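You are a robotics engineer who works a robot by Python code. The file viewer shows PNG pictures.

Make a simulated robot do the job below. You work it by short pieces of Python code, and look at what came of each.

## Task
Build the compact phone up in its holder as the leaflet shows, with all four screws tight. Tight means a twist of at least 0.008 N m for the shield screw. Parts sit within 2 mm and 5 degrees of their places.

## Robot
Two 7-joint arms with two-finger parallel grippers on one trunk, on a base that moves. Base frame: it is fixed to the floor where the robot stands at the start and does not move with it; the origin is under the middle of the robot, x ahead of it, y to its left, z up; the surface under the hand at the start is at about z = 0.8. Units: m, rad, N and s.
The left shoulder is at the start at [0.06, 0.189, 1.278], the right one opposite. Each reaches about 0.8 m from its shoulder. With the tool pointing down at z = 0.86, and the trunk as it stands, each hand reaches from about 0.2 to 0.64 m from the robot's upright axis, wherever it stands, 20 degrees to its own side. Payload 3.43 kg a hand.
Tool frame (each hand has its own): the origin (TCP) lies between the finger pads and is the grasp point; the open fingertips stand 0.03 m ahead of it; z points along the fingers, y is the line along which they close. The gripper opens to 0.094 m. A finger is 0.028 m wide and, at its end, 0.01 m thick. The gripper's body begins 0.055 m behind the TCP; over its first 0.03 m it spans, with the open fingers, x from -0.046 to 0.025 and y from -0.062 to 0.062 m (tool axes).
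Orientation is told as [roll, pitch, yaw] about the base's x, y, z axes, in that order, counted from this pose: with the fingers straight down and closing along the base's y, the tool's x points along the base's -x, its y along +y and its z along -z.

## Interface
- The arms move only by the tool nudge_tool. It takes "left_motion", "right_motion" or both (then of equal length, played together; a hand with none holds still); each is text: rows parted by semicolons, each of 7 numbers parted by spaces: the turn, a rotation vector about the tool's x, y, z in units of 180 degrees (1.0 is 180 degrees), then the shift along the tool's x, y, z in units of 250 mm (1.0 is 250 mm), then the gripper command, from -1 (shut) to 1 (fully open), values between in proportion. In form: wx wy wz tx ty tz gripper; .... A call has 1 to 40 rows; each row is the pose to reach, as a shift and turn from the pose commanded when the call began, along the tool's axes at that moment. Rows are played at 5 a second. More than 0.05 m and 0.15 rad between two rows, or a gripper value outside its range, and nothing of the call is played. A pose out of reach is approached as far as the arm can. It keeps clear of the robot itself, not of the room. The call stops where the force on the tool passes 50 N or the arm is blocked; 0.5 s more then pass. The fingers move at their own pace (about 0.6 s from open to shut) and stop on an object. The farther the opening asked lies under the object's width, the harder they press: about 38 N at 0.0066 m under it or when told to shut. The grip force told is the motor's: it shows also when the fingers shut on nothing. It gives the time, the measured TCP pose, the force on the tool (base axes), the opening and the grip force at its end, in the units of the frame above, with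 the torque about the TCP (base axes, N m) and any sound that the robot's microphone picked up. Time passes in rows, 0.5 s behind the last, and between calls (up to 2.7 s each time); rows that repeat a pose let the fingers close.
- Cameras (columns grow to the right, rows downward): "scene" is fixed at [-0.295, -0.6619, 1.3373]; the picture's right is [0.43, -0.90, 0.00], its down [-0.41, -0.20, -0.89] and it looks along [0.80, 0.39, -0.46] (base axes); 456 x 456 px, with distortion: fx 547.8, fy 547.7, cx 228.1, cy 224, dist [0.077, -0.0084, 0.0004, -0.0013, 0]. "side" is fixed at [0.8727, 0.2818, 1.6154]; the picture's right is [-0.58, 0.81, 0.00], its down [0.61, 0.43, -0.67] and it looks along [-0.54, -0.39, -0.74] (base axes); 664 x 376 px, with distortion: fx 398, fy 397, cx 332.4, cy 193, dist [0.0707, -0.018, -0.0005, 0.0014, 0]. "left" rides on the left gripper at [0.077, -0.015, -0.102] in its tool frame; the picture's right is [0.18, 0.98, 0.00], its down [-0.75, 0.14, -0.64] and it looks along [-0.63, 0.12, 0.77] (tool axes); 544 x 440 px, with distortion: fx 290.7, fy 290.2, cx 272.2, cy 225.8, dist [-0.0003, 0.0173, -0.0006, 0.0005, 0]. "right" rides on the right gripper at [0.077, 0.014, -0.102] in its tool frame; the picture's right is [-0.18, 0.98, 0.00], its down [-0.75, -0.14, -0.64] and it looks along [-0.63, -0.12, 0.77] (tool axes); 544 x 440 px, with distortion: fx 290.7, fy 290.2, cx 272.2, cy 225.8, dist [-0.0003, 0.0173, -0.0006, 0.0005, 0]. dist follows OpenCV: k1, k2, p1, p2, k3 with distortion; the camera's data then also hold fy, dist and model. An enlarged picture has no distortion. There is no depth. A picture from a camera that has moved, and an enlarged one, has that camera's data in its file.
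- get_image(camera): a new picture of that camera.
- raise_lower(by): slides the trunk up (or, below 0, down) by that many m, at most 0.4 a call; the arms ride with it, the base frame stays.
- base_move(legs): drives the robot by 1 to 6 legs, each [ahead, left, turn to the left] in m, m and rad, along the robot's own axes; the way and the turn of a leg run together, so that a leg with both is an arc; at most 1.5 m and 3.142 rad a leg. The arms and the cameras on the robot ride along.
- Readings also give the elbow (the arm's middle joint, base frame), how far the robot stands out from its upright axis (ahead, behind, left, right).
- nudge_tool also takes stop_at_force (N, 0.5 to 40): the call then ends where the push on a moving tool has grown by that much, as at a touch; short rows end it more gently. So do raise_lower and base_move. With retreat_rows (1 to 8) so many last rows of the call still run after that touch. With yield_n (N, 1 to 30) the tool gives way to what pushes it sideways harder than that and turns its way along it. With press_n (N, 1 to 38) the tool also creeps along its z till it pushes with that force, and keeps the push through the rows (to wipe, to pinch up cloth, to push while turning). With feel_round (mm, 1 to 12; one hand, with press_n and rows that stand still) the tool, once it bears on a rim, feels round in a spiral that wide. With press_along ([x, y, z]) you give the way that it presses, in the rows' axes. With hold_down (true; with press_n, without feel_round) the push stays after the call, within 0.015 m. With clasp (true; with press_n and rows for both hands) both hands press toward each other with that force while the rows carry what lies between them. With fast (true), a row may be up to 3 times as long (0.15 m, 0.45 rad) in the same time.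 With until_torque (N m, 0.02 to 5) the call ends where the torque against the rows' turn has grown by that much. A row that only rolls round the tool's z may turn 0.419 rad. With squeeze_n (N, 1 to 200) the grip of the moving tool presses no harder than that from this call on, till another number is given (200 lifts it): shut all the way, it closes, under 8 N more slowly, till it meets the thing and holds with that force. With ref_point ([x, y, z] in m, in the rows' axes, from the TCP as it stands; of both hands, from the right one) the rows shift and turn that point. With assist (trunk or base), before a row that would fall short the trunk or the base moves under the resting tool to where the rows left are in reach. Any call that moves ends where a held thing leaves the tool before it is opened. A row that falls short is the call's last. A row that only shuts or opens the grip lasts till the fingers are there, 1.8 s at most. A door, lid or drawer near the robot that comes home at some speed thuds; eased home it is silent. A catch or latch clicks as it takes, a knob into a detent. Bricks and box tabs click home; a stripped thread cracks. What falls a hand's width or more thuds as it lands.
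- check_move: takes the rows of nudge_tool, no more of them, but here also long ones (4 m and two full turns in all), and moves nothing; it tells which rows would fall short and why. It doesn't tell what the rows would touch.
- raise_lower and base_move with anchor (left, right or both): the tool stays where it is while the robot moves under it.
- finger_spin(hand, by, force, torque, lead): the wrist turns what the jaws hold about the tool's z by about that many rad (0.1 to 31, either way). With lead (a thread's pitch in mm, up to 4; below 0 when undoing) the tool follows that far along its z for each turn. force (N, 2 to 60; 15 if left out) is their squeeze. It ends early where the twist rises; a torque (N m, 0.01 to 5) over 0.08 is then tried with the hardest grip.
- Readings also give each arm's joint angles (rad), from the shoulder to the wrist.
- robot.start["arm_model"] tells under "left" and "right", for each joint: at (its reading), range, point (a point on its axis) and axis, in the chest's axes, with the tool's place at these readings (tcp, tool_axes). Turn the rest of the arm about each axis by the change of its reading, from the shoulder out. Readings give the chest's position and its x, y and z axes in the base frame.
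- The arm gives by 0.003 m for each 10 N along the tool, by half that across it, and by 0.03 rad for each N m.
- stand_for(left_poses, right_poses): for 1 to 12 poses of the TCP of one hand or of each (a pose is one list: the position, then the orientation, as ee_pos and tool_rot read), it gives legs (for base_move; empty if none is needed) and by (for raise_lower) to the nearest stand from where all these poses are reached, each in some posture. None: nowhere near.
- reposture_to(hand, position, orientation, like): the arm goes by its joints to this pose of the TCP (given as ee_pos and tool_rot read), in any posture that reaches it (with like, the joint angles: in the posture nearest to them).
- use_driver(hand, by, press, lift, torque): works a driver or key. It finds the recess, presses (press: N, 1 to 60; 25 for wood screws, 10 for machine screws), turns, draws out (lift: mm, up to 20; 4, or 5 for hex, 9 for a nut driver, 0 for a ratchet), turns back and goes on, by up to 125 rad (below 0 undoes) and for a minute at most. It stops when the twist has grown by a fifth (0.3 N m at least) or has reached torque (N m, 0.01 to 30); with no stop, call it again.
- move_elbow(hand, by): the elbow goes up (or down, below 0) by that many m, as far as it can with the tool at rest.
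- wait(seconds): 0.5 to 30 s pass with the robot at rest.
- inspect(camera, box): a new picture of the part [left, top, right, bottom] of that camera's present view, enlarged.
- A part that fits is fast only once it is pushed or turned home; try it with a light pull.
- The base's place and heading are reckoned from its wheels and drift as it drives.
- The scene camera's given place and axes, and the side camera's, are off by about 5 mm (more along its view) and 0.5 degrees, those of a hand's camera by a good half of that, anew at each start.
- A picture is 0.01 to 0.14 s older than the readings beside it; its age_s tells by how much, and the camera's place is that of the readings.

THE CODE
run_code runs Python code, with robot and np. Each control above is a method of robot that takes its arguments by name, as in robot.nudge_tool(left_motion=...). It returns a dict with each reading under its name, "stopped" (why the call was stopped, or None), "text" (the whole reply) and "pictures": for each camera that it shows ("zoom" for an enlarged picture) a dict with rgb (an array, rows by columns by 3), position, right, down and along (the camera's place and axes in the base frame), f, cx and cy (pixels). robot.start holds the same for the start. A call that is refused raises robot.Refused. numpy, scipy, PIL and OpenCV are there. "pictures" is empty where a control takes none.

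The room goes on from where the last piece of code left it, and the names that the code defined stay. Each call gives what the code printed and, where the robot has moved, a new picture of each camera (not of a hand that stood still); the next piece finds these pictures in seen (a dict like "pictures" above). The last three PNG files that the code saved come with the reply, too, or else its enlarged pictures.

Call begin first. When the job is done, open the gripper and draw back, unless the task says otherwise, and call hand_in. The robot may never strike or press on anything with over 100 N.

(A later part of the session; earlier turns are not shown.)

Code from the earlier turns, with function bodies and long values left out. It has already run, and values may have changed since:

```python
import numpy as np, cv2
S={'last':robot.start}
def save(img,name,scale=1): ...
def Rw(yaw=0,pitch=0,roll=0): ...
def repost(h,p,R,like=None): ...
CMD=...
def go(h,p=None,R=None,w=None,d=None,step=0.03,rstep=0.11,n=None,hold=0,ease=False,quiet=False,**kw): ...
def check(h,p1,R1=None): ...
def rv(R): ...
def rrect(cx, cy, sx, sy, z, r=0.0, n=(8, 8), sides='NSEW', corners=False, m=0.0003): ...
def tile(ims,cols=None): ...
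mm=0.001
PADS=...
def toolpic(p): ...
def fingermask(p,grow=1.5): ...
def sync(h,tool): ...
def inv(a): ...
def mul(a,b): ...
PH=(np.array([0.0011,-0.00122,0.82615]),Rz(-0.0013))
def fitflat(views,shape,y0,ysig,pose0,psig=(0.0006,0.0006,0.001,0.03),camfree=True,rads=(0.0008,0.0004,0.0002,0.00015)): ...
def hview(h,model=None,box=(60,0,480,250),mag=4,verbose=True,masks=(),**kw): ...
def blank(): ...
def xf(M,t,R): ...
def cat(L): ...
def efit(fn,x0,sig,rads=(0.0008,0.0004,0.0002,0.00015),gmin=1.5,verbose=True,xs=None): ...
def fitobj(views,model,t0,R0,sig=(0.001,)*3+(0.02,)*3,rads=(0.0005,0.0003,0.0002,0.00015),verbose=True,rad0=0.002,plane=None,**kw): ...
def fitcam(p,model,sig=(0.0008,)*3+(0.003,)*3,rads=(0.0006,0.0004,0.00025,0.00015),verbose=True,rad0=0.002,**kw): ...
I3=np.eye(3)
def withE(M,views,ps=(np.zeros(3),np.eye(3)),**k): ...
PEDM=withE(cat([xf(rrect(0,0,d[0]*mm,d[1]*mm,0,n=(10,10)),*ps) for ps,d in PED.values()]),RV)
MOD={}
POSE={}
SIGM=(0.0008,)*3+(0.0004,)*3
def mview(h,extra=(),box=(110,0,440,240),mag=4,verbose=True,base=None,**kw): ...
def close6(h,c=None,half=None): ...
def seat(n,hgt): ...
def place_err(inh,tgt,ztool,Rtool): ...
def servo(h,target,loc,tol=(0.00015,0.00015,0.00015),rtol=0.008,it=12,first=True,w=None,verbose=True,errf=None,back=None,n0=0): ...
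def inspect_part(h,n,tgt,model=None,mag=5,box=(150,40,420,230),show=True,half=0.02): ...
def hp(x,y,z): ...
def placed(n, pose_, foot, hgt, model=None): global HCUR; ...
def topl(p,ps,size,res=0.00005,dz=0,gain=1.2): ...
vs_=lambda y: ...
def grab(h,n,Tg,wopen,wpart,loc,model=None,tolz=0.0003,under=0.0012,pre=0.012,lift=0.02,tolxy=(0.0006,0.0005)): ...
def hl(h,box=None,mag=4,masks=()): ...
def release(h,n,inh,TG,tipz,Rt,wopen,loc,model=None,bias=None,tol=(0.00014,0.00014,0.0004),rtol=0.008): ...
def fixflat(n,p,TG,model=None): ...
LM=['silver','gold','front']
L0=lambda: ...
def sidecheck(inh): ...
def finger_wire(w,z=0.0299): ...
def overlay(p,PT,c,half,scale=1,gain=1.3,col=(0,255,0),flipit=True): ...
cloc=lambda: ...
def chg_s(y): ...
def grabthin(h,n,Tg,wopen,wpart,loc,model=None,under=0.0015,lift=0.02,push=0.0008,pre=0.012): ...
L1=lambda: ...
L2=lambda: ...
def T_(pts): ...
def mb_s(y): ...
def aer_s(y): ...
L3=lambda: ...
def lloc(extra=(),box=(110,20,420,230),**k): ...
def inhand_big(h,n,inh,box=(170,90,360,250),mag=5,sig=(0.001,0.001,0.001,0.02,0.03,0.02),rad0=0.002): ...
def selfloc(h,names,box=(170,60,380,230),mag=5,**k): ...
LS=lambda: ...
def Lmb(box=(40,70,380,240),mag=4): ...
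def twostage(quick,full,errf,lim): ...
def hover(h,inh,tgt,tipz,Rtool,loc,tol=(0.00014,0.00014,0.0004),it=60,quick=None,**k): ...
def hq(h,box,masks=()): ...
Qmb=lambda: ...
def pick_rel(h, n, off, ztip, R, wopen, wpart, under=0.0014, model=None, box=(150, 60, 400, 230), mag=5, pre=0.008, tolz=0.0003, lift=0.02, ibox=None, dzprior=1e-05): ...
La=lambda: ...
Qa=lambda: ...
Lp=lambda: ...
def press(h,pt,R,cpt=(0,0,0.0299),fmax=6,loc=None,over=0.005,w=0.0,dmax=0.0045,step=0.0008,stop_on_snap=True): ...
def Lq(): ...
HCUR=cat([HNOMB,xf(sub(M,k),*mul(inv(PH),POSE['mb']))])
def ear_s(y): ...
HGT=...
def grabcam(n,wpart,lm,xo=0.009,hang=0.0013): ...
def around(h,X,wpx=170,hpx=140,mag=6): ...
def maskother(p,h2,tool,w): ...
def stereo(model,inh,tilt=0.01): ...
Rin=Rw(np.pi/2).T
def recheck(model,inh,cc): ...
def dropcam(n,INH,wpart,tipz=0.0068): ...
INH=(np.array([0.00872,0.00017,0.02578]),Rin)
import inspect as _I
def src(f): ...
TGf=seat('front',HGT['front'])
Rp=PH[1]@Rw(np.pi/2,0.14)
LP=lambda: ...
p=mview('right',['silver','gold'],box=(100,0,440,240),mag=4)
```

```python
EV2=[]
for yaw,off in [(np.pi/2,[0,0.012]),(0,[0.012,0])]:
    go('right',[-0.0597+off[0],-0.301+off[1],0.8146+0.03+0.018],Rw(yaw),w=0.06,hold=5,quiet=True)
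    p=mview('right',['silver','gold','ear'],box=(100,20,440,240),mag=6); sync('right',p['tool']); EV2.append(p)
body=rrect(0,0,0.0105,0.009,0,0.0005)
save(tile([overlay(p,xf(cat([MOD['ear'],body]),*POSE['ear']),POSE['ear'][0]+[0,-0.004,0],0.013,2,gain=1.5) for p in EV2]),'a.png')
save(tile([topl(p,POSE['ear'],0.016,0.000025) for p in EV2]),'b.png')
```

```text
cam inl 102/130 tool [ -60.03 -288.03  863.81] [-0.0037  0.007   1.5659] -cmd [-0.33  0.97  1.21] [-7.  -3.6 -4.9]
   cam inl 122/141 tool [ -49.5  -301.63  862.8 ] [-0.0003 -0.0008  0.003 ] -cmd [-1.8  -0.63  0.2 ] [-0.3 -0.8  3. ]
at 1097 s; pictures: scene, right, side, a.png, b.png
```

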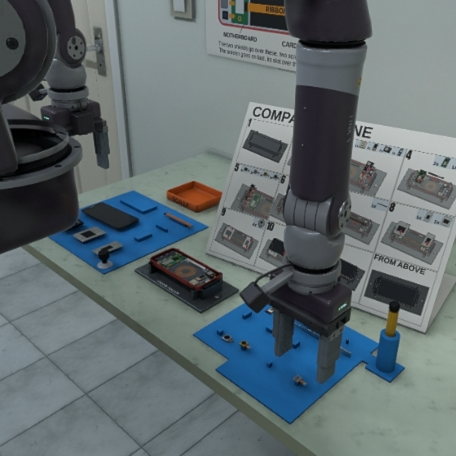

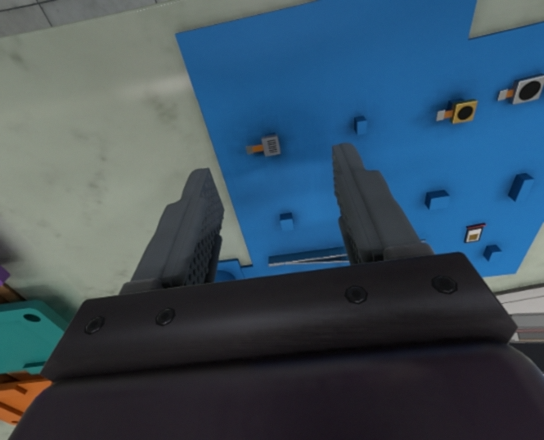

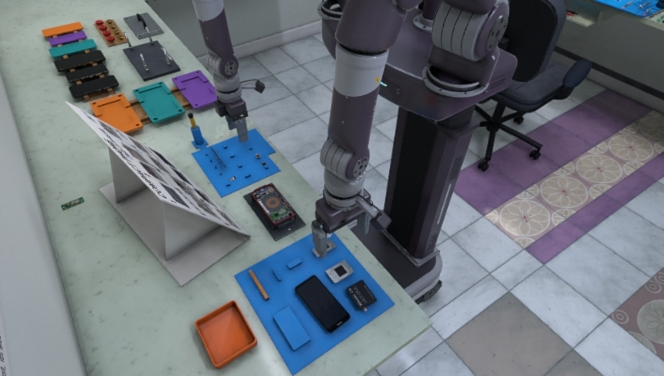

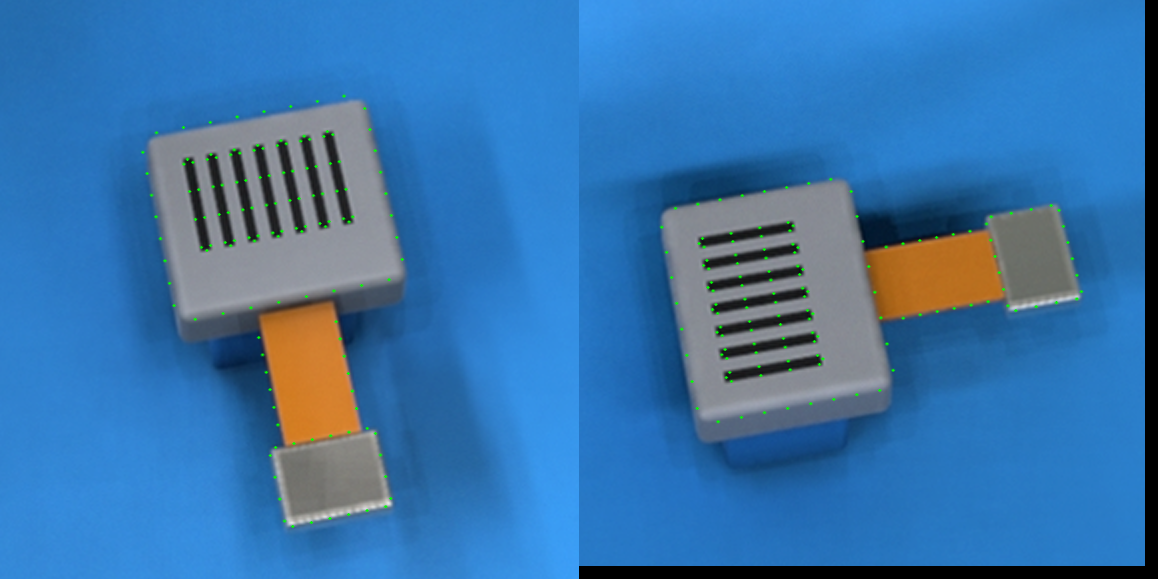

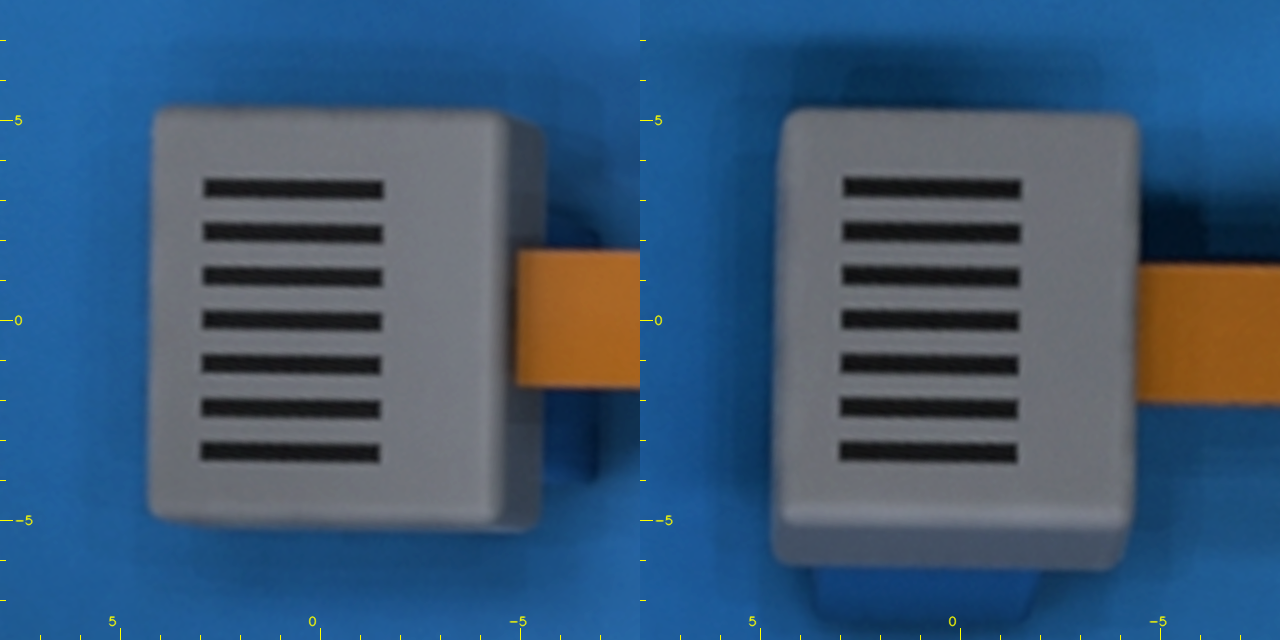

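```python
M=MOD['ear']; P_=M[0]*1000
print(np.round(P_[P_[:,1]<-4.6],2).tolist())
s=P_[P_[:,1]>-4.6]; print(np.unique(np.round(s[:,0],2)),np.unique(np.round(s[:,1],2)),np.unique(np.round(s[:,2],2)))
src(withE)
```

```text
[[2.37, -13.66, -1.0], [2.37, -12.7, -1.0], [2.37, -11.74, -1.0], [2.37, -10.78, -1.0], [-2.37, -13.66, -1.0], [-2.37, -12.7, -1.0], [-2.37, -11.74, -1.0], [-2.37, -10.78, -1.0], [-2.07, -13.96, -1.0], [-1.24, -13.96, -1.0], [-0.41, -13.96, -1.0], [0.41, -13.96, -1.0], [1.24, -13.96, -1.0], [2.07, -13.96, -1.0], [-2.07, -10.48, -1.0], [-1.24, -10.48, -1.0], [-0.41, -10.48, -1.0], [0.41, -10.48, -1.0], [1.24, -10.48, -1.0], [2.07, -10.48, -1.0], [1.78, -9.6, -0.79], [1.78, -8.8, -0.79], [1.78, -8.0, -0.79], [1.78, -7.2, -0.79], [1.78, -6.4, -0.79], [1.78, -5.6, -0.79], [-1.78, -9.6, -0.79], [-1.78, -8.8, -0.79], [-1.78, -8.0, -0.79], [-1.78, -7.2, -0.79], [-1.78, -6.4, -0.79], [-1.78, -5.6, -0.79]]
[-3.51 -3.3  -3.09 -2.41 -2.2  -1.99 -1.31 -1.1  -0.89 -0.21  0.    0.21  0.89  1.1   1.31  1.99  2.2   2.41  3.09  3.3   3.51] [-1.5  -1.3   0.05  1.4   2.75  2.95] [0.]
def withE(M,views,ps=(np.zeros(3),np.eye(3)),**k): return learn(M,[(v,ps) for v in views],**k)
at 1097 s; pictures: none, as the robot has not moved
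```

```python
POSE['ear']=(POSE['ear'][0],I3.copy())
for it in range(2):
    EV3=[fitcam(p,cat([PEDM]+[xf(MOD[n],*POSE[n]) for n in ['silver','gold']]),sig=SIGM,rad0=0.001) for p in EV2]
    o=fitobj(EV3,MOD['ear'],*POSE['ear'],sig=(0.001,0.001,0.001,0.0002,0.0002,0.05),rad0=0.001)
    POSE['ear']=o
save(tile([overlay(p,xf(cat([MOD['ear'],body]),*POSE['ear']),POSE['ear'][0]+[0,-0.004,0],0.013,2,gain=1.5) for p in EV3]),'a.png')
```

```text
cam inl 24/28 tool [ -60.51 -288.6   864.87] [-0.0037  0.007   1.5659] -cmd [-0.81  0.4   2.27] [-7.  -3.7 -4.9]
   cam inl 31/39 tool [ -49.62 -301.63  862.91] [-0.0007 -0.001   0.0037] -cmd [-1.92 -0.63  0.31] [-0.7 -1.   3.7]
   obj inl 148/204 [ -60.19 -301.62  815.47] rpy [0.    0.    0.014] sd [0.01 0.01 0.02 0.2  0.2  0.73]
   cam inl 24/28 tool [ -60.51 -288.6   864.87] [-0.0037  0.007   1.5659] -cmd [-0.81  0.4   2.27] [-7.  -3.7 -4.9]
   cam inl 31/39 tool [ -49.62 -301.63  862.91] [-0.0007 -0.001   0.0037] -cmd [-1.92 -0.63  0.31] [-0.7 -1.   3.7]
   obj inl 148/204 [ -60.19 -301.62  815.48] rpy [0.    0.    0.014] sd [0.01 0.01 0.02 0.2  0.2  0.73]
at 1097 s; pictures: a.png
```

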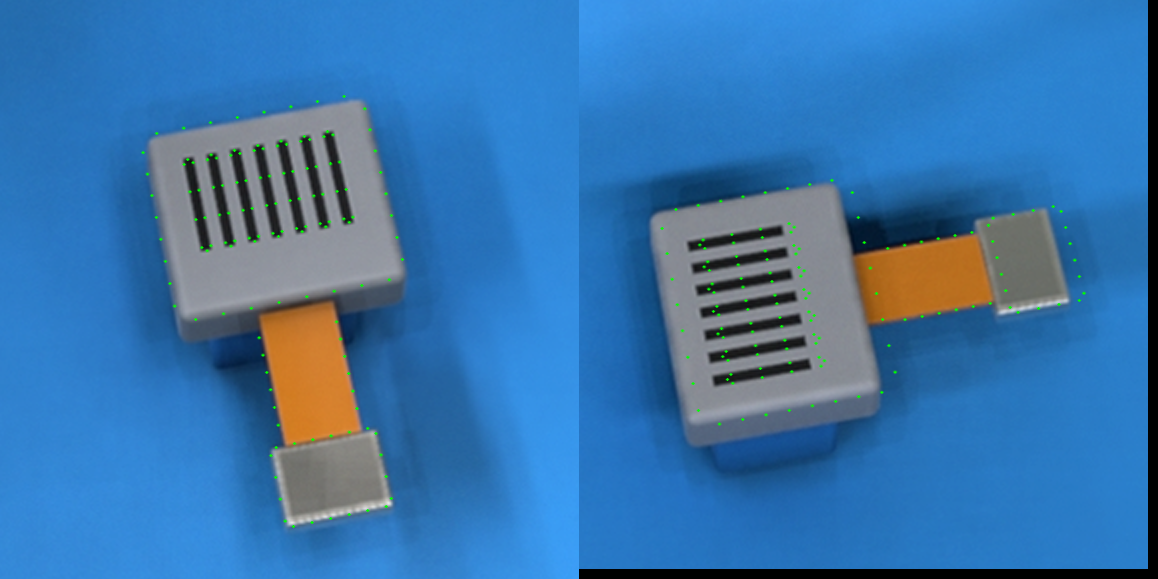

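```python
M0=MOD['ear']; kk=M0[0][:,1]<-0.0046
def earshape(y):
    P_=M0[0].copy(); P_[kk,0]+=y[0]; return (P_,)+tuple(M0[1:])
ps,dm=fitflat(EV2,earshape,[0.17],0.2,[-0.05972,-0.30109,0.81455,0.0],psig=(0.0003,0.0003,0.0001,0.03),rads=(0.0003,0.0002,0.00015))
print(efit.inl,efit.n)
MOD['ear']=earshape(dm*mm); MOD['ear_in']=MOD['ear']; POSE['ear']=ps
save(tile([overlay(p,xf(cat([MOD['ear'],body]),*POSE['ear']),POSE['ear'][0]+[0,-0.004,0],0.013,2,gain=1.5) for p in EV2]),'a.png')
print(np.round(np.unique(np.round(PEDM[0][:,:2]*100),axis=0)).tolist())
```

```text
efit vis 204 found 204 inl 186 med 0.011
pose [ -59.74 -301.06  814.53] 0.0004 dims [0.19] sdz 0.07
186 204
[[-6.0, -16.0], [-6.0, -15.0], [-1.0, -25.0], [-1.0, -15.0], [-0.0, -31.0], [-0.0, -30.0], [-0.0, -25.0], [0.0, -21.0], [0.0, -20.0], [-0.0, -15.0], [1.0, -30.0], [1.0, -25.0], [1.0, -21.0], [1.0, -20.0], [1.0, -15.0], [6.0, -15.0], [7.0, -15.0]]
at 1097 s; pictures: a.png
```

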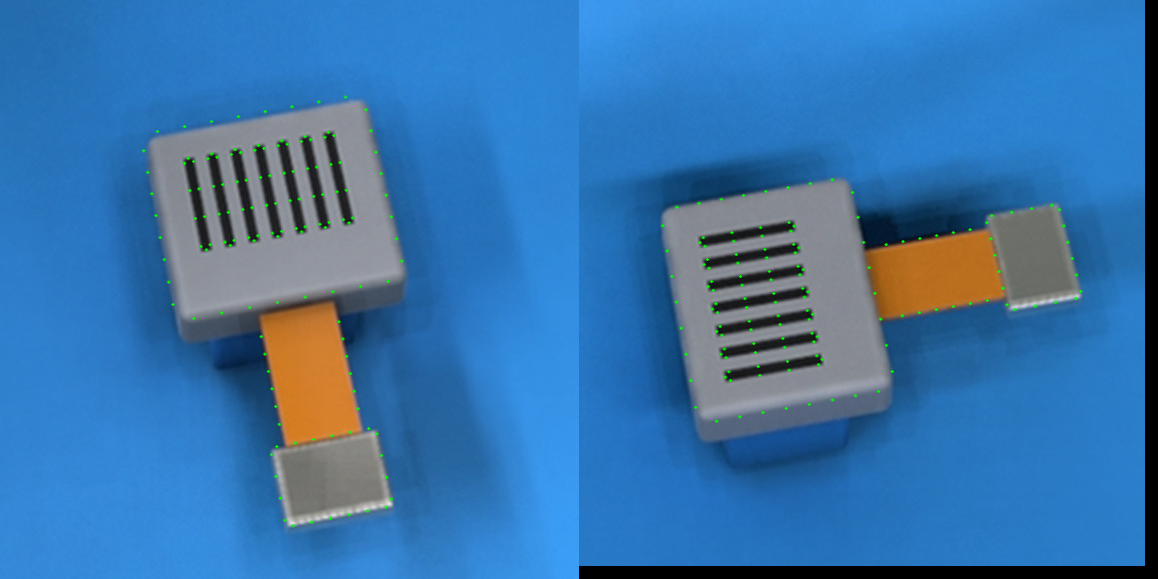

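```python
go('right',d=[0,0,0.02],quiet=True)
LM=['silver','gold','ear']
GE=grabcam('ear',0.0105,LM)
q=close6('right',GE['cc']); save(overlay(toolpic(q),xf(MOD['ear_in'],*GE['f2']),GE['cc'],0.016,2,gain=1.6),'a.png')
```

```text
seen [-0.   -0.01  0.01] 98/102
   servo True n=2 [[0.35, 0.54, 0.13], ['again', 0.36, 0.53, 0.14]] turn [0.9 2.2 0.3] fit 0.92 18s
   before [ 9.57  0.31 27.7 ]   in hand [ 9.45  0.3  27.86] turn [ -0.6 -11.6   0.6] z spread [27.86 27.87 27.86] 100/102
   bearing F=1.2 w=10.1 gf=5.8 [ 9.13  0.35 27.24] 86/102   in hand [ 9.47  0.46 26.34] turn [ 2.3 -5.9  1.6] z spread [26.36 26.32 26.33] 98/102
   lifted   in hand [ 9.49  0.47 26.31] turn [ 2.1 -2.4  2.4] z spread [26.28 26.29 26.36] 90/102
at 1112 s; pictures: scene, right, side, a.png
```

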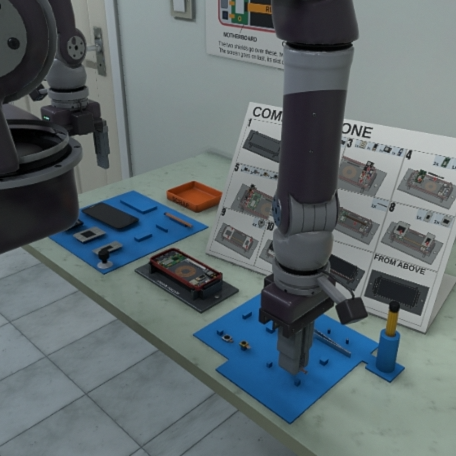

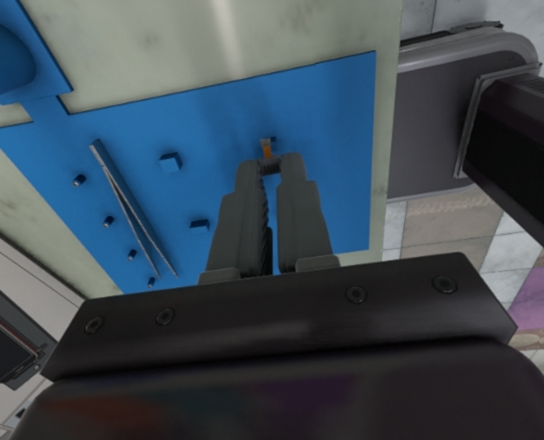

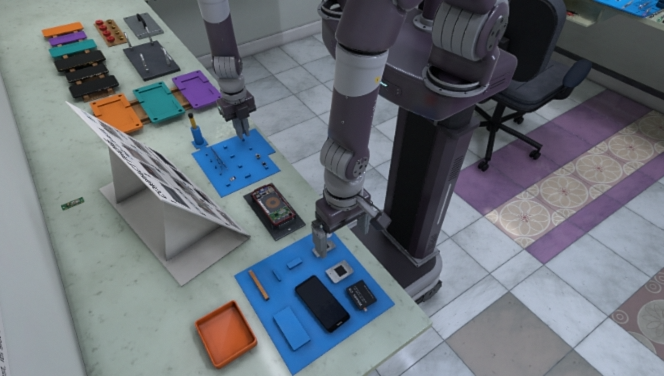

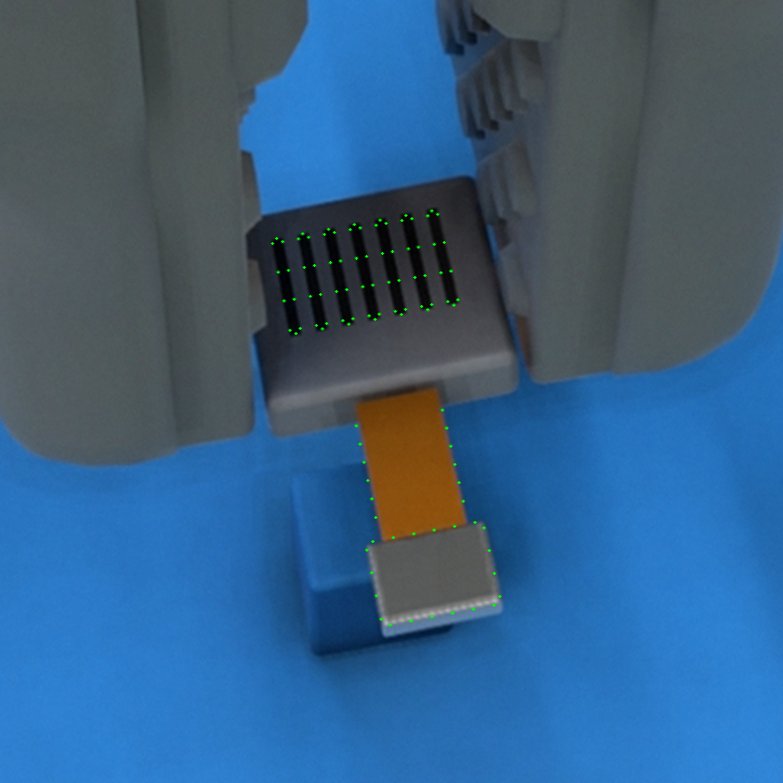

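```python
go('right',d=[0,0,0.035],quiet=True)
go('right',[-0.01,-0.08,0.90],quiet=True)
inh0=(GE['f2'][0],Rin)
i,im=stereo('ear_in',inh0); save(im,'a.png')
```

```text
R t=1117 cmd [ 11.13  20.77 886.15] [ 0.     0.    -0.001] rd-cmd [-22.4 -99.2  14.8] F [-0.3  0.1  0.3] w=10.1 gf=5.1  | right hand out of reach, approached as far as the arm can: row 1 (row 1: the arm can't take that pose from this posture; short by 0.007 m and 0.105 rad)
   CMD reset to reading [-11.3 -78.4 900.9]
   cam inl 290/591 tool [-36.47 167.89 963.95] [ 0.0083  0.0015 -1.5711] -cmd [-1.47 -0.11 -1.05] [ 1.5 -8.3 -0.3]
   stereo in hand [ 9.69  0.46 26.35] turn [ 3.9 -0.4 -3.3] 96/102 cams 0.80 0.49
at 1123 s; pictures: scene, right, left, side, a.png
```

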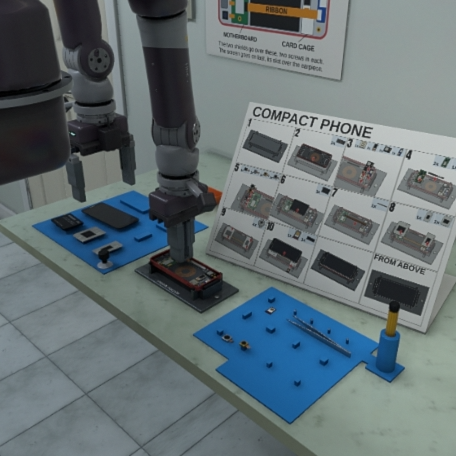

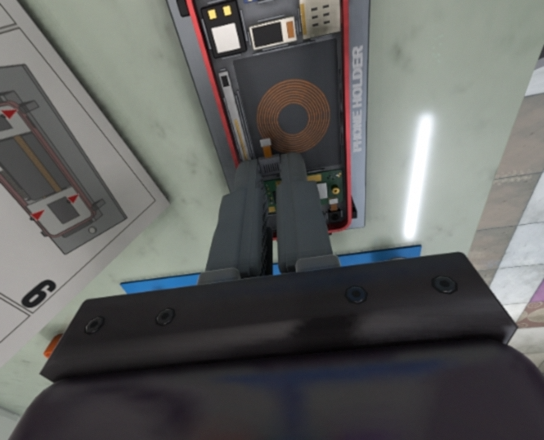

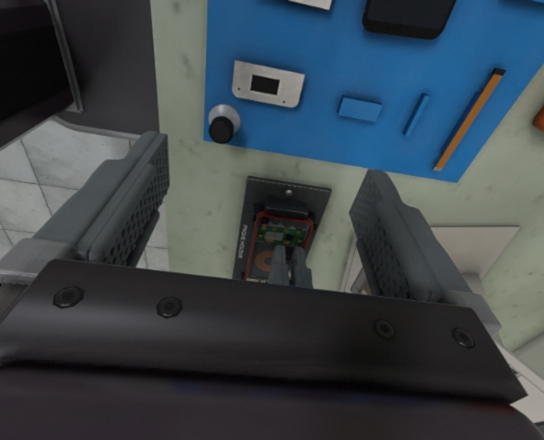

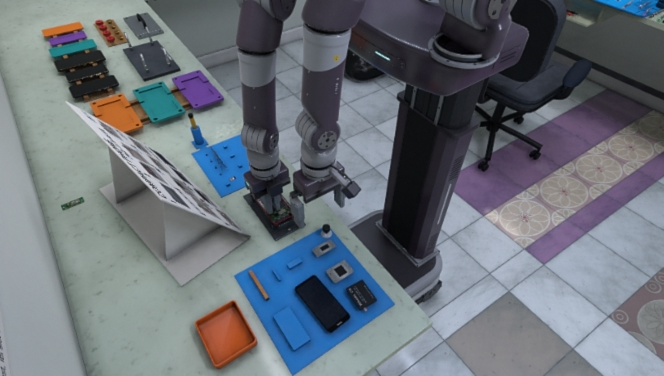

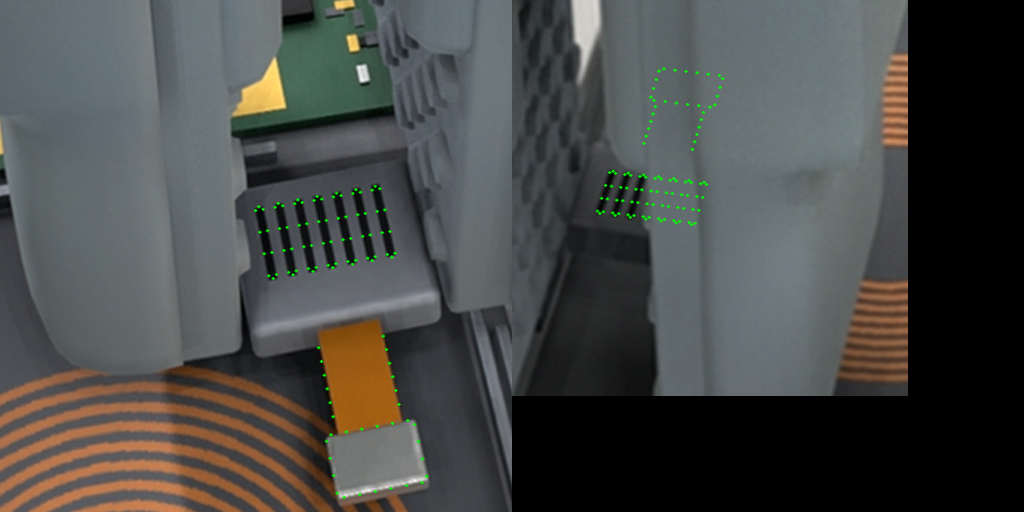

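```python
r=S['last']; print(r['text']); print([j['range'] for j in robot.start['arm_model']['right']['joints']] if 'joints' in robot.start['arm_model']['right'] else robot.start['arm_model']['right'])
print(check('right',hp(10,22,60),PH[1]@Rw(0)))
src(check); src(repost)
```

```text
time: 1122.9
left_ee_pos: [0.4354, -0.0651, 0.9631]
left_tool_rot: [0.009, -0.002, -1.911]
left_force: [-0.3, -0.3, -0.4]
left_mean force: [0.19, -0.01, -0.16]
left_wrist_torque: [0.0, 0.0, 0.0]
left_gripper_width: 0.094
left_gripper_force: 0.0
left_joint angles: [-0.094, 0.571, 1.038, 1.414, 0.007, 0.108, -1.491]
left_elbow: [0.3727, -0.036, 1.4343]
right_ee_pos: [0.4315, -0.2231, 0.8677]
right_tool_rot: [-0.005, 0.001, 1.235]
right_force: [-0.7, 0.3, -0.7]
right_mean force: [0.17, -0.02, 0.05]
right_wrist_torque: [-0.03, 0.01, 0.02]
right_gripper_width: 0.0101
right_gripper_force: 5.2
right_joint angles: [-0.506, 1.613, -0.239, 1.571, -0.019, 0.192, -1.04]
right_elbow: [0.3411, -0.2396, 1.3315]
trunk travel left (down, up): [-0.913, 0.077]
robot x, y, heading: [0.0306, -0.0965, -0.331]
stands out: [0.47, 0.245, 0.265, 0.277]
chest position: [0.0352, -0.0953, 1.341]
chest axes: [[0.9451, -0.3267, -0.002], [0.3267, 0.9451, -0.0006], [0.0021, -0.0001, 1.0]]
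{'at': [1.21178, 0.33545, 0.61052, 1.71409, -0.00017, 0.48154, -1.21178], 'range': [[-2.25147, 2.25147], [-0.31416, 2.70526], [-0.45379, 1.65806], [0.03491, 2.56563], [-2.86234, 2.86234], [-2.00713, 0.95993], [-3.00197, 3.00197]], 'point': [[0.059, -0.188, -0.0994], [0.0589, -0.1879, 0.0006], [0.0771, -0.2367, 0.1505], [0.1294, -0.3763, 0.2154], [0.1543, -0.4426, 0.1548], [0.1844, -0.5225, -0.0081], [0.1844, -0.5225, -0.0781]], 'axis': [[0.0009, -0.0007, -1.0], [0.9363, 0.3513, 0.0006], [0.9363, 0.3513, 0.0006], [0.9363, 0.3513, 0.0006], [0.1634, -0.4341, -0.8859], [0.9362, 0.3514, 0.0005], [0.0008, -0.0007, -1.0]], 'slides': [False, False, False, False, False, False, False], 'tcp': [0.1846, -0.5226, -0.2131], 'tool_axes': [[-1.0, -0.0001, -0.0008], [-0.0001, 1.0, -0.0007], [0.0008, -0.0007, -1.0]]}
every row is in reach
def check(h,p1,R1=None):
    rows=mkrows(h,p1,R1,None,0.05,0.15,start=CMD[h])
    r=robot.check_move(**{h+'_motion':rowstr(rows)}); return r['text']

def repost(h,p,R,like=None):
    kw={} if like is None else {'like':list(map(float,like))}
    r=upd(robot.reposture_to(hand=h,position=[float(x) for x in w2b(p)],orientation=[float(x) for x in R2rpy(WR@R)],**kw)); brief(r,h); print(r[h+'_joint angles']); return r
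at 1123 s; pictures: scene, side
```

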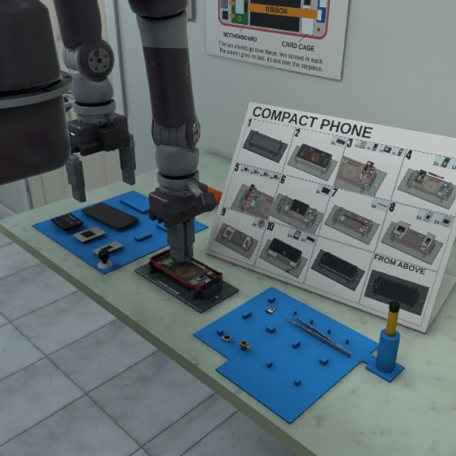

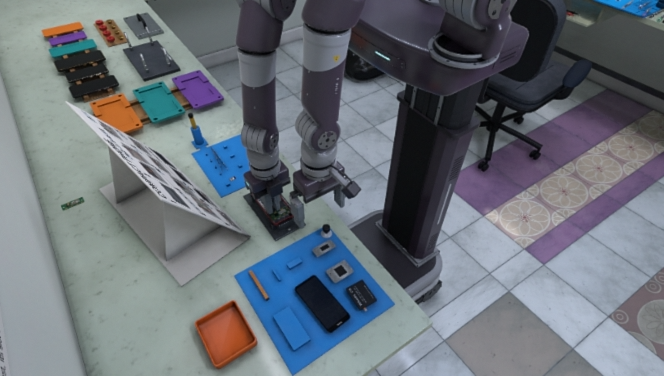

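```python
go('left',[-0.03,0.26,0.97],quiet=True)
go('right',d=[0,0,0.02],quiet=True)
i,im=stereo('ear_in',inh0); save(im,'a.png')
```

```text
cam inl 276/565 tool [-34.74 169.01 964.94] [ 0.0002 -0.0088 -1.5721] -cmd [ 0.26  1.01 -0.06] [-8.8 -0.2 -1.3]
   stereo in hand [ 9.54  0.43 26.68] turn [24.9 -8.4 -0.8] 102/133 cams 0.77 0.49
at 1133 s; pictures: scene, right, side, a.png
```

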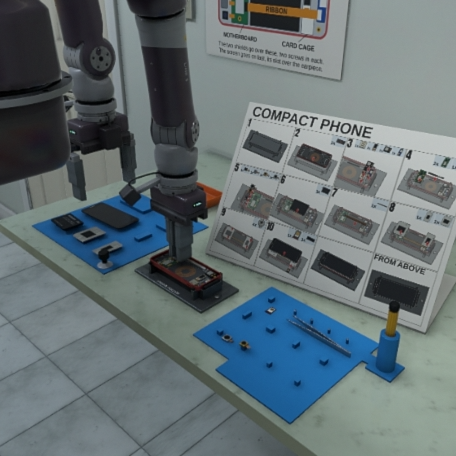

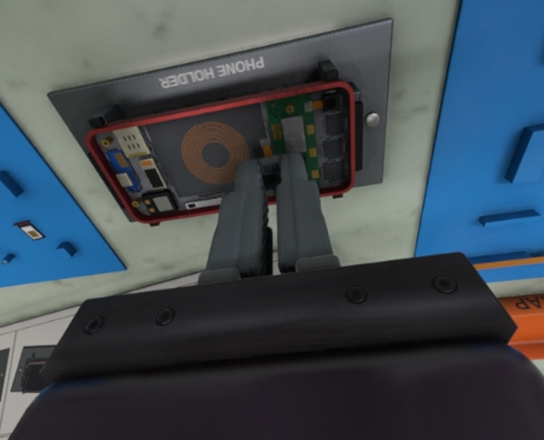

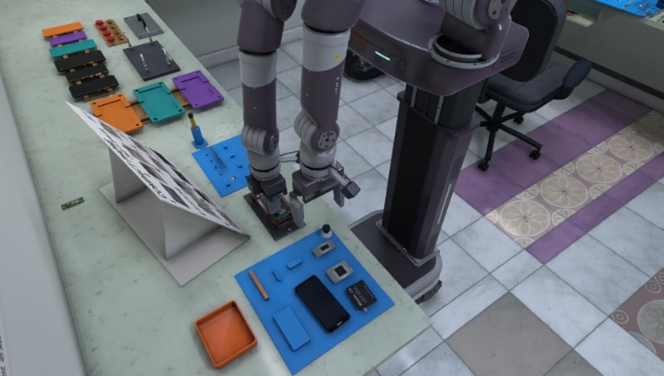

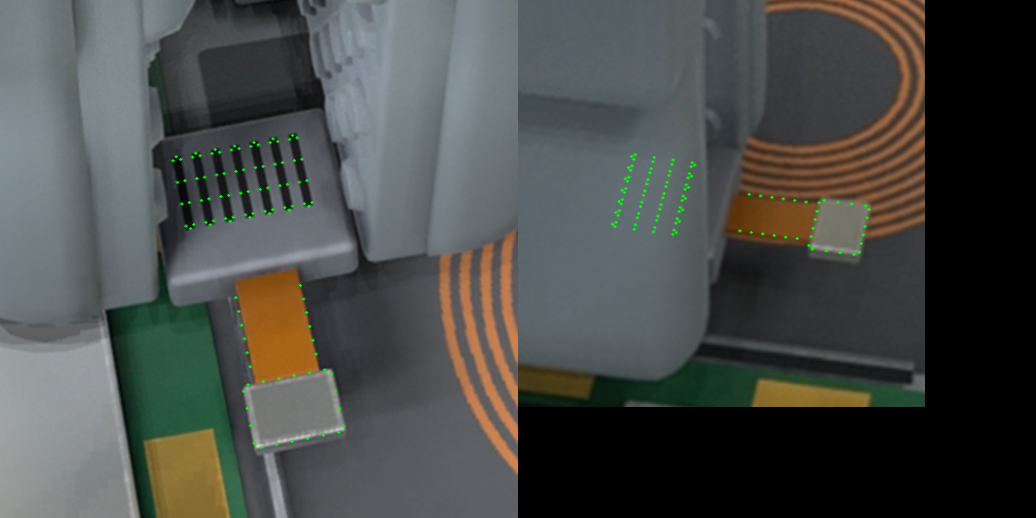

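```python
INH=(np.array([0.0096,0.00042,0.02652]),Rin)
p,TGe=dropcam('ear',INH,0.0105)
```

```text
servo True n=2 [[0.3, -0.22, -0.49], ['again', 0.28, -0.22, -0.52]] turn [ 0.9 -0.6 -3.8] fit 0.79 15s
   slip [-0.02 -0.    0.  ]
   servo True n=9 [[0.45, -0.05, -0.21], ['again', -0.0, 0.07, 0.23]] turn [ 3.4  5.4 -3.5] fit 0.77 35s
   slip [-0.02 -0.    0.  ]
R t=1158 cmd [ -7.09  65.81 862.85] [0.    0.    1.569] rd-cmd [0.4 1.1 0. ] F [-0.1  0.1  0.2] w=14.1 gf=0.0  
ear off seat [-0.45  0.18 -0.45] turn [19.8 11.2  4.7] fit 93/102 cam 0.76
at 1160 s; pictures: scene, right, left, side, a.png
```

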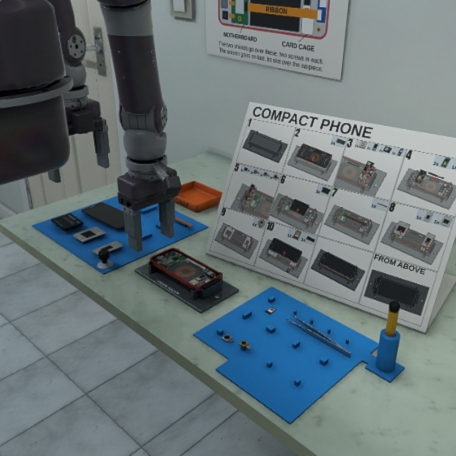

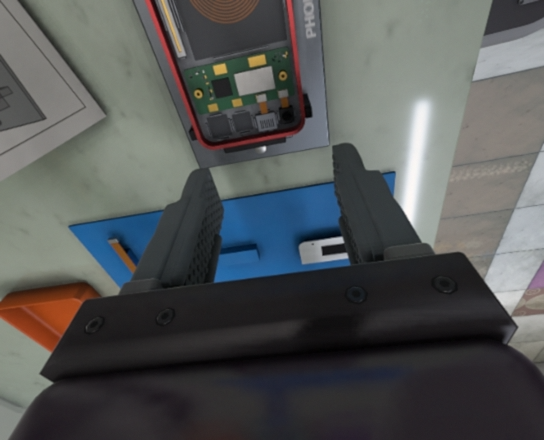

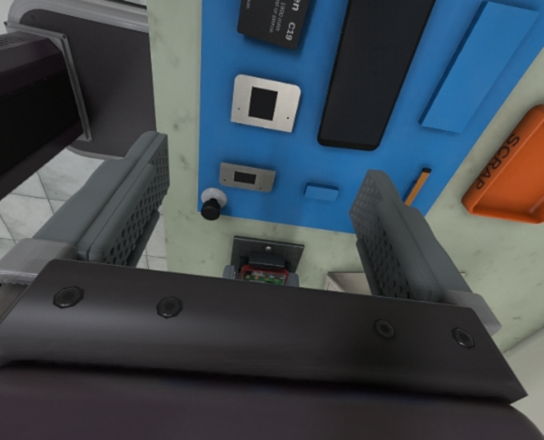

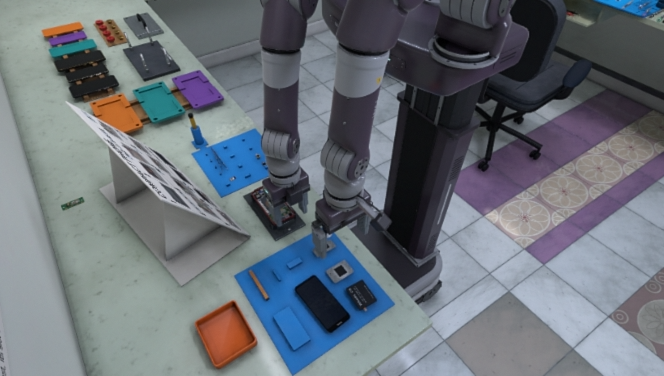

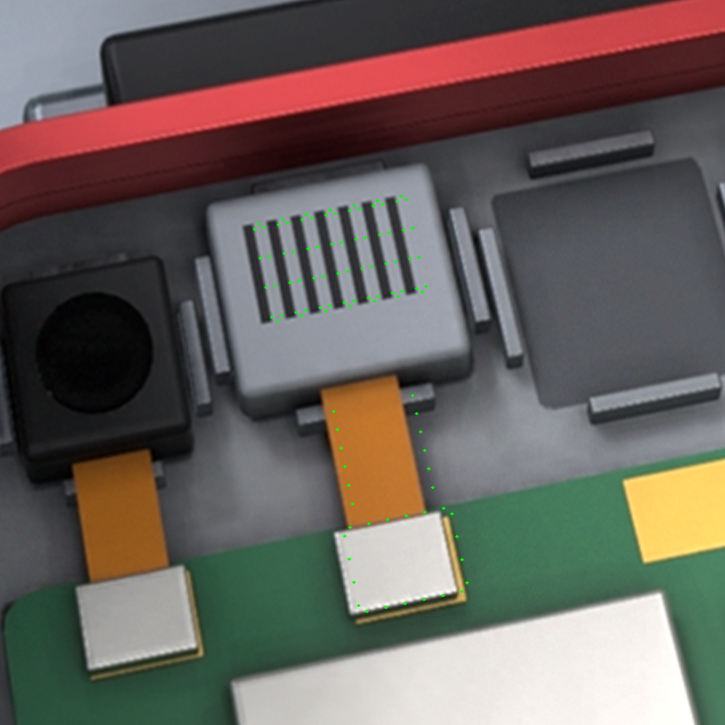

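```python
def second(n,TG,p1,yaw=0.0,off=(0.012,-0.012)):
    go('right',d=[0,0,0.01],quiet=True)
    go('right',TG[0]+[off[0],off[1],0.03+0.016],Rw(yaw),w=0.06,hold=4,quiet=True)
    p2=hview('right',HCUR,box=(130,60,380,230),mag=6,verbose=False,masks=[(TG,0.013,0.028,-0.005,0.0)],rad0=0.003); sync('right',p2['tool']); p2['mask']=fingermask(p2)
    o=fitobj([p1,p2],MOD[n],*TG,sig=(0.001,0.001,0.001,0.05,0.05,0.05),rad0=0.001,verbose=False); rel=mul(inv(TG),o)
    print(n,'off seat',np.round(rel[0]*1000,2),'turn',np.round(rv(rel[1])*1000,1),'fit %d/%d'%(efit.inl,efit.n),'cam %.2f'%p2['q_fit'])
    save(tile([overlay(q,xf(MOD[n],*o),TG[0]+[0,-0.004,0],0.016,2,gain=1.7) for q in (p1,p2)]),'a.png'); return o,p2
oe,p2=second('ear',TGe,p)
```

```text
ear off seat [-0.46  0.1  -0.43] turn [-8.6 -6.8 -2. ] fit 174/204 cam 0.74
at 1165 s; pictures: scene, right, side, a.png
```

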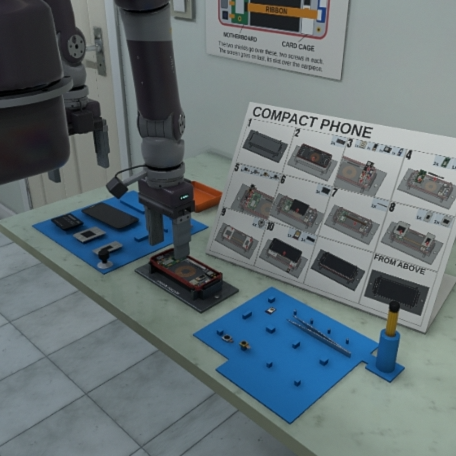

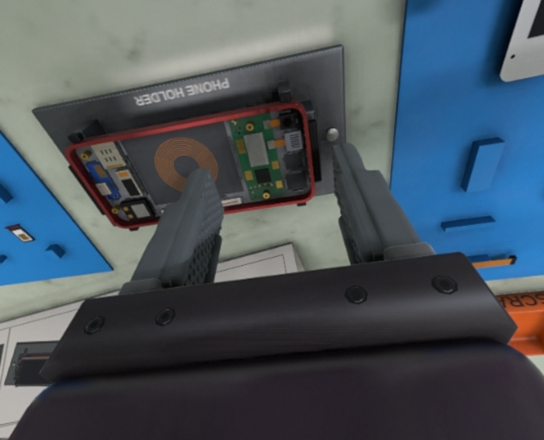

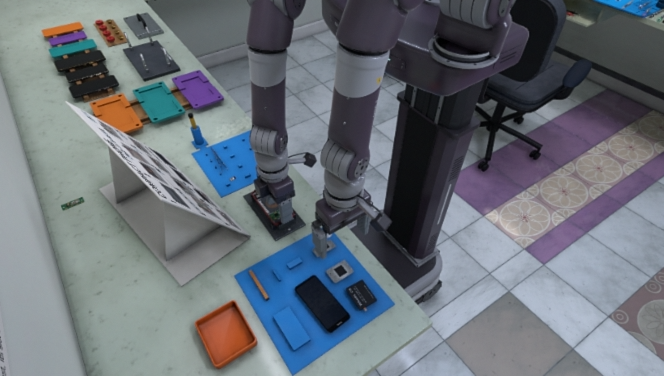

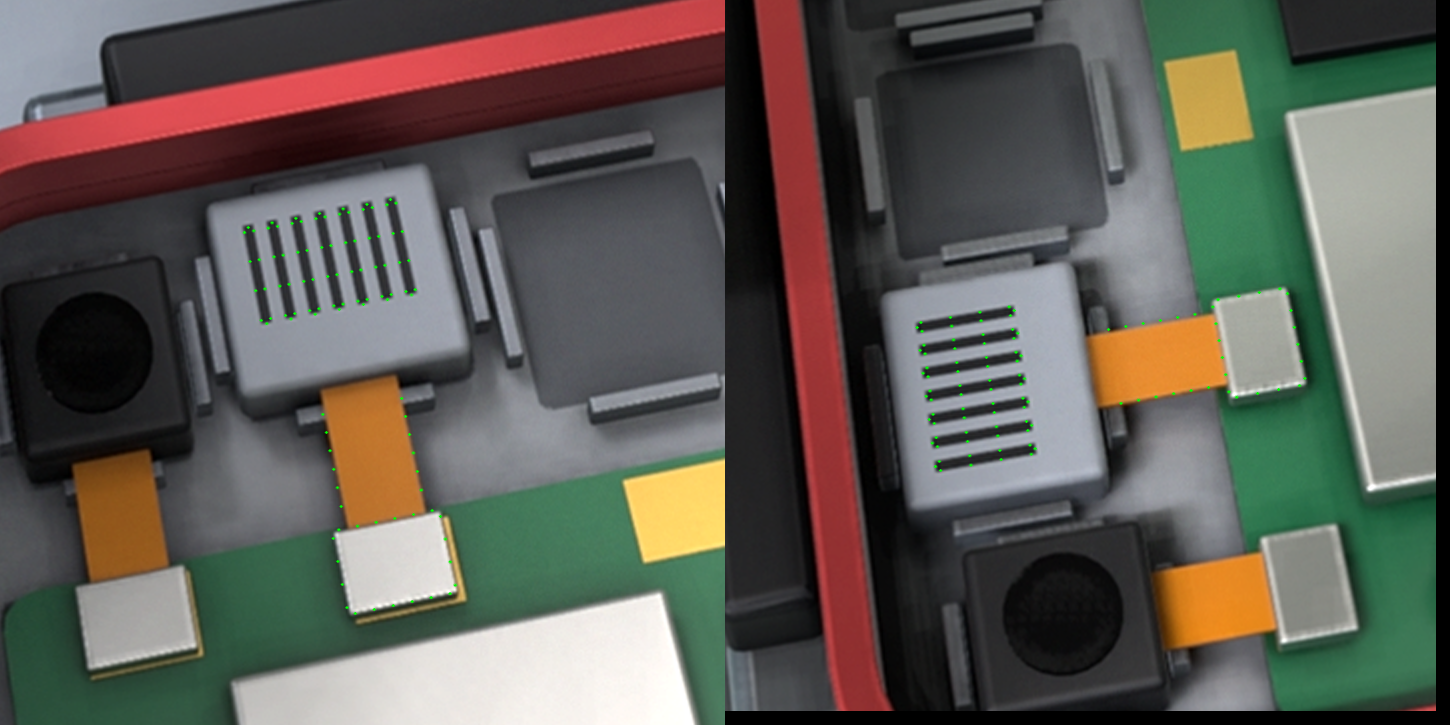

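```python
HGT['ear']=0.0032; POSE['ear']=oe
placed('ear',oe,PADS['ear'],HGT['ear'],MOD['ear'])
go('right',d=[0,0,0.01],quiet=True)
hd,p=press('right',(-5.3,57.5,3.2),Rp,cpt=(-0.0135,0,0.0299),loc=LP)
blank()
```

```text
R t=1177 cmd [ -4.14  47.09 860.24] [0.    0.14  1.569] rd-cmd [0.2 1.6 1.2] F [0.5 0.5 2. ] w=0.1 gf=26.7  | heard: snap
   pressed [0.1, 0.6, 2.0, 5.2] contact at [-5.07 57.94  2.85] fit 0.86 heard ['heard: snap']
at 1179 s; pictures: scene, right, side, z.png
```

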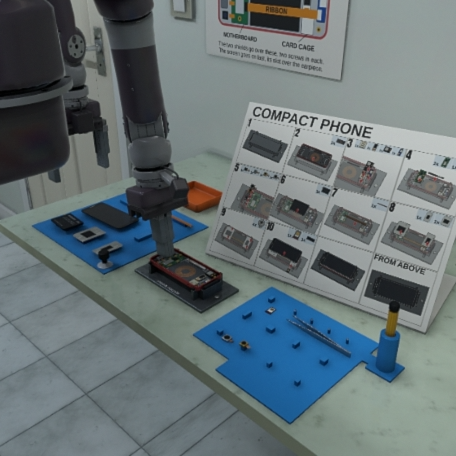

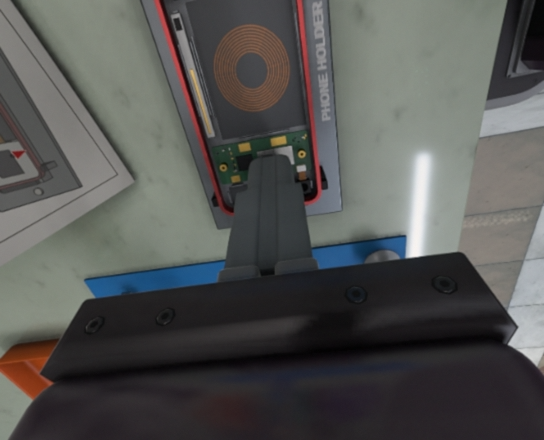

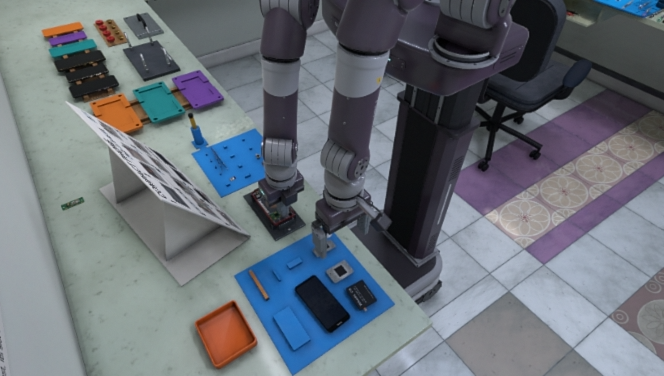

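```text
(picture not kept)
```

```python
go('right',d=[0,0,0.03],quiet=True)
go('right',[-0.03,-0.08,0.90],Rw(np.pi/2),quiet=True,w=0.017)
LM=['silver','gold']
GG=grabcam('gold',0.010,LM)
q=close6('right',GG['cc']); save(overlay(toolpic(q),xf(MOD['gold_in'],*GG['f2']),GG['cc'],0.016,2,gain=1.6),'a.png')
```

```text
seen [0.02 0.   0.01] 36/59
   servo True n=3 [[-0.72, 0.26, -0.06], ['again', 0.05, 0.23, -0.01]] turn [ 0.9 -1.5  1.2] fit 0.74 27s
   before [ 9.26  0.1  27.13]   in hand [ 9.96  0.26 25.55] turn [ 0.7 15.1 -2.8] z spread [25.54 25.57 25.55] 49/58
   bearing F=2.0 w=9.7 gf=6.2 [ 8.67  0.04 25.97] 28/54   in hand [ 9.53  0.29 24.09] turn [-0.6 20.6  3.5] z spread [24.04 24.08 24.16] 49/57
   lifted   in hand [ 9.5   0.28 24.13] turn [-0.6 18.2  2.1] z spread [24.12 24.11 24.15] 40/54
at 1196 s; pictures: scene, right, side, a.png
```

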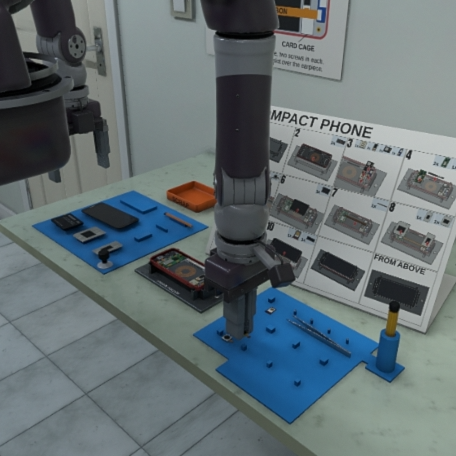

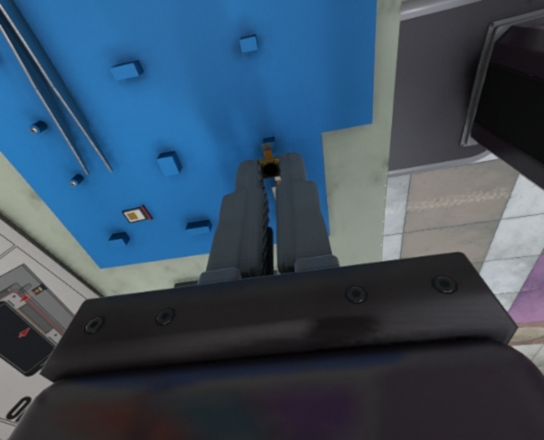

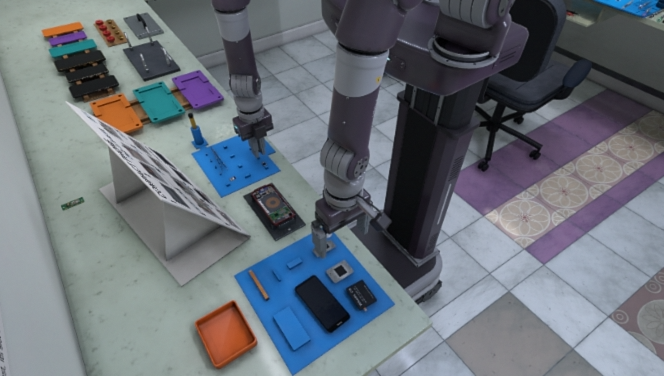

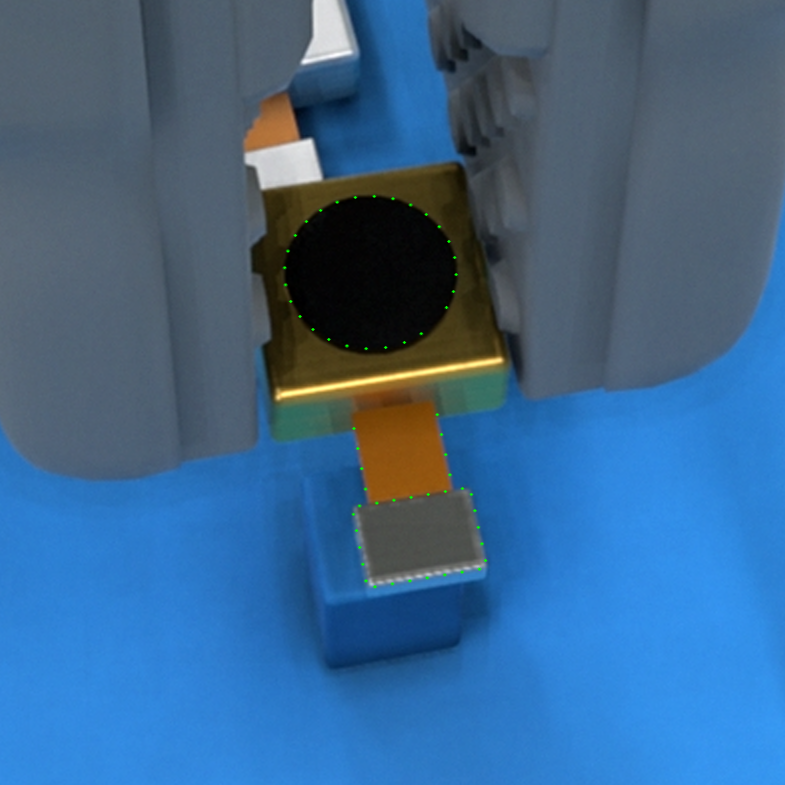

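```python
go('right',d=[0,0,0.035],quiet=True)
go('right',hp(10,22,70),PH[1]@Rw(np.pi/2),quiet=True)
inh0=(GG['f2'][0]-GG['bias'],Rin); print(inh0[0])
i,im=stereo('gold_in',inh0); save(im,'a.png')
```

```text
[0.0088 0.0001 0.0257]
   cam inl 295/681 tool [-35.12 167.66 965.8 ] [-0.0024  0.0057 -1.5702] -cmd [-0.12 -0.34  0.8 ] [5.7 2.4 0.6]
   stereo in hand [ 8.85  0.05 25.82] turn [ 6.1 -6.1 21.7] 60/86 cams 0.73 0.43
at 1207 s; pictures: scene, right, left, side, a.png
```

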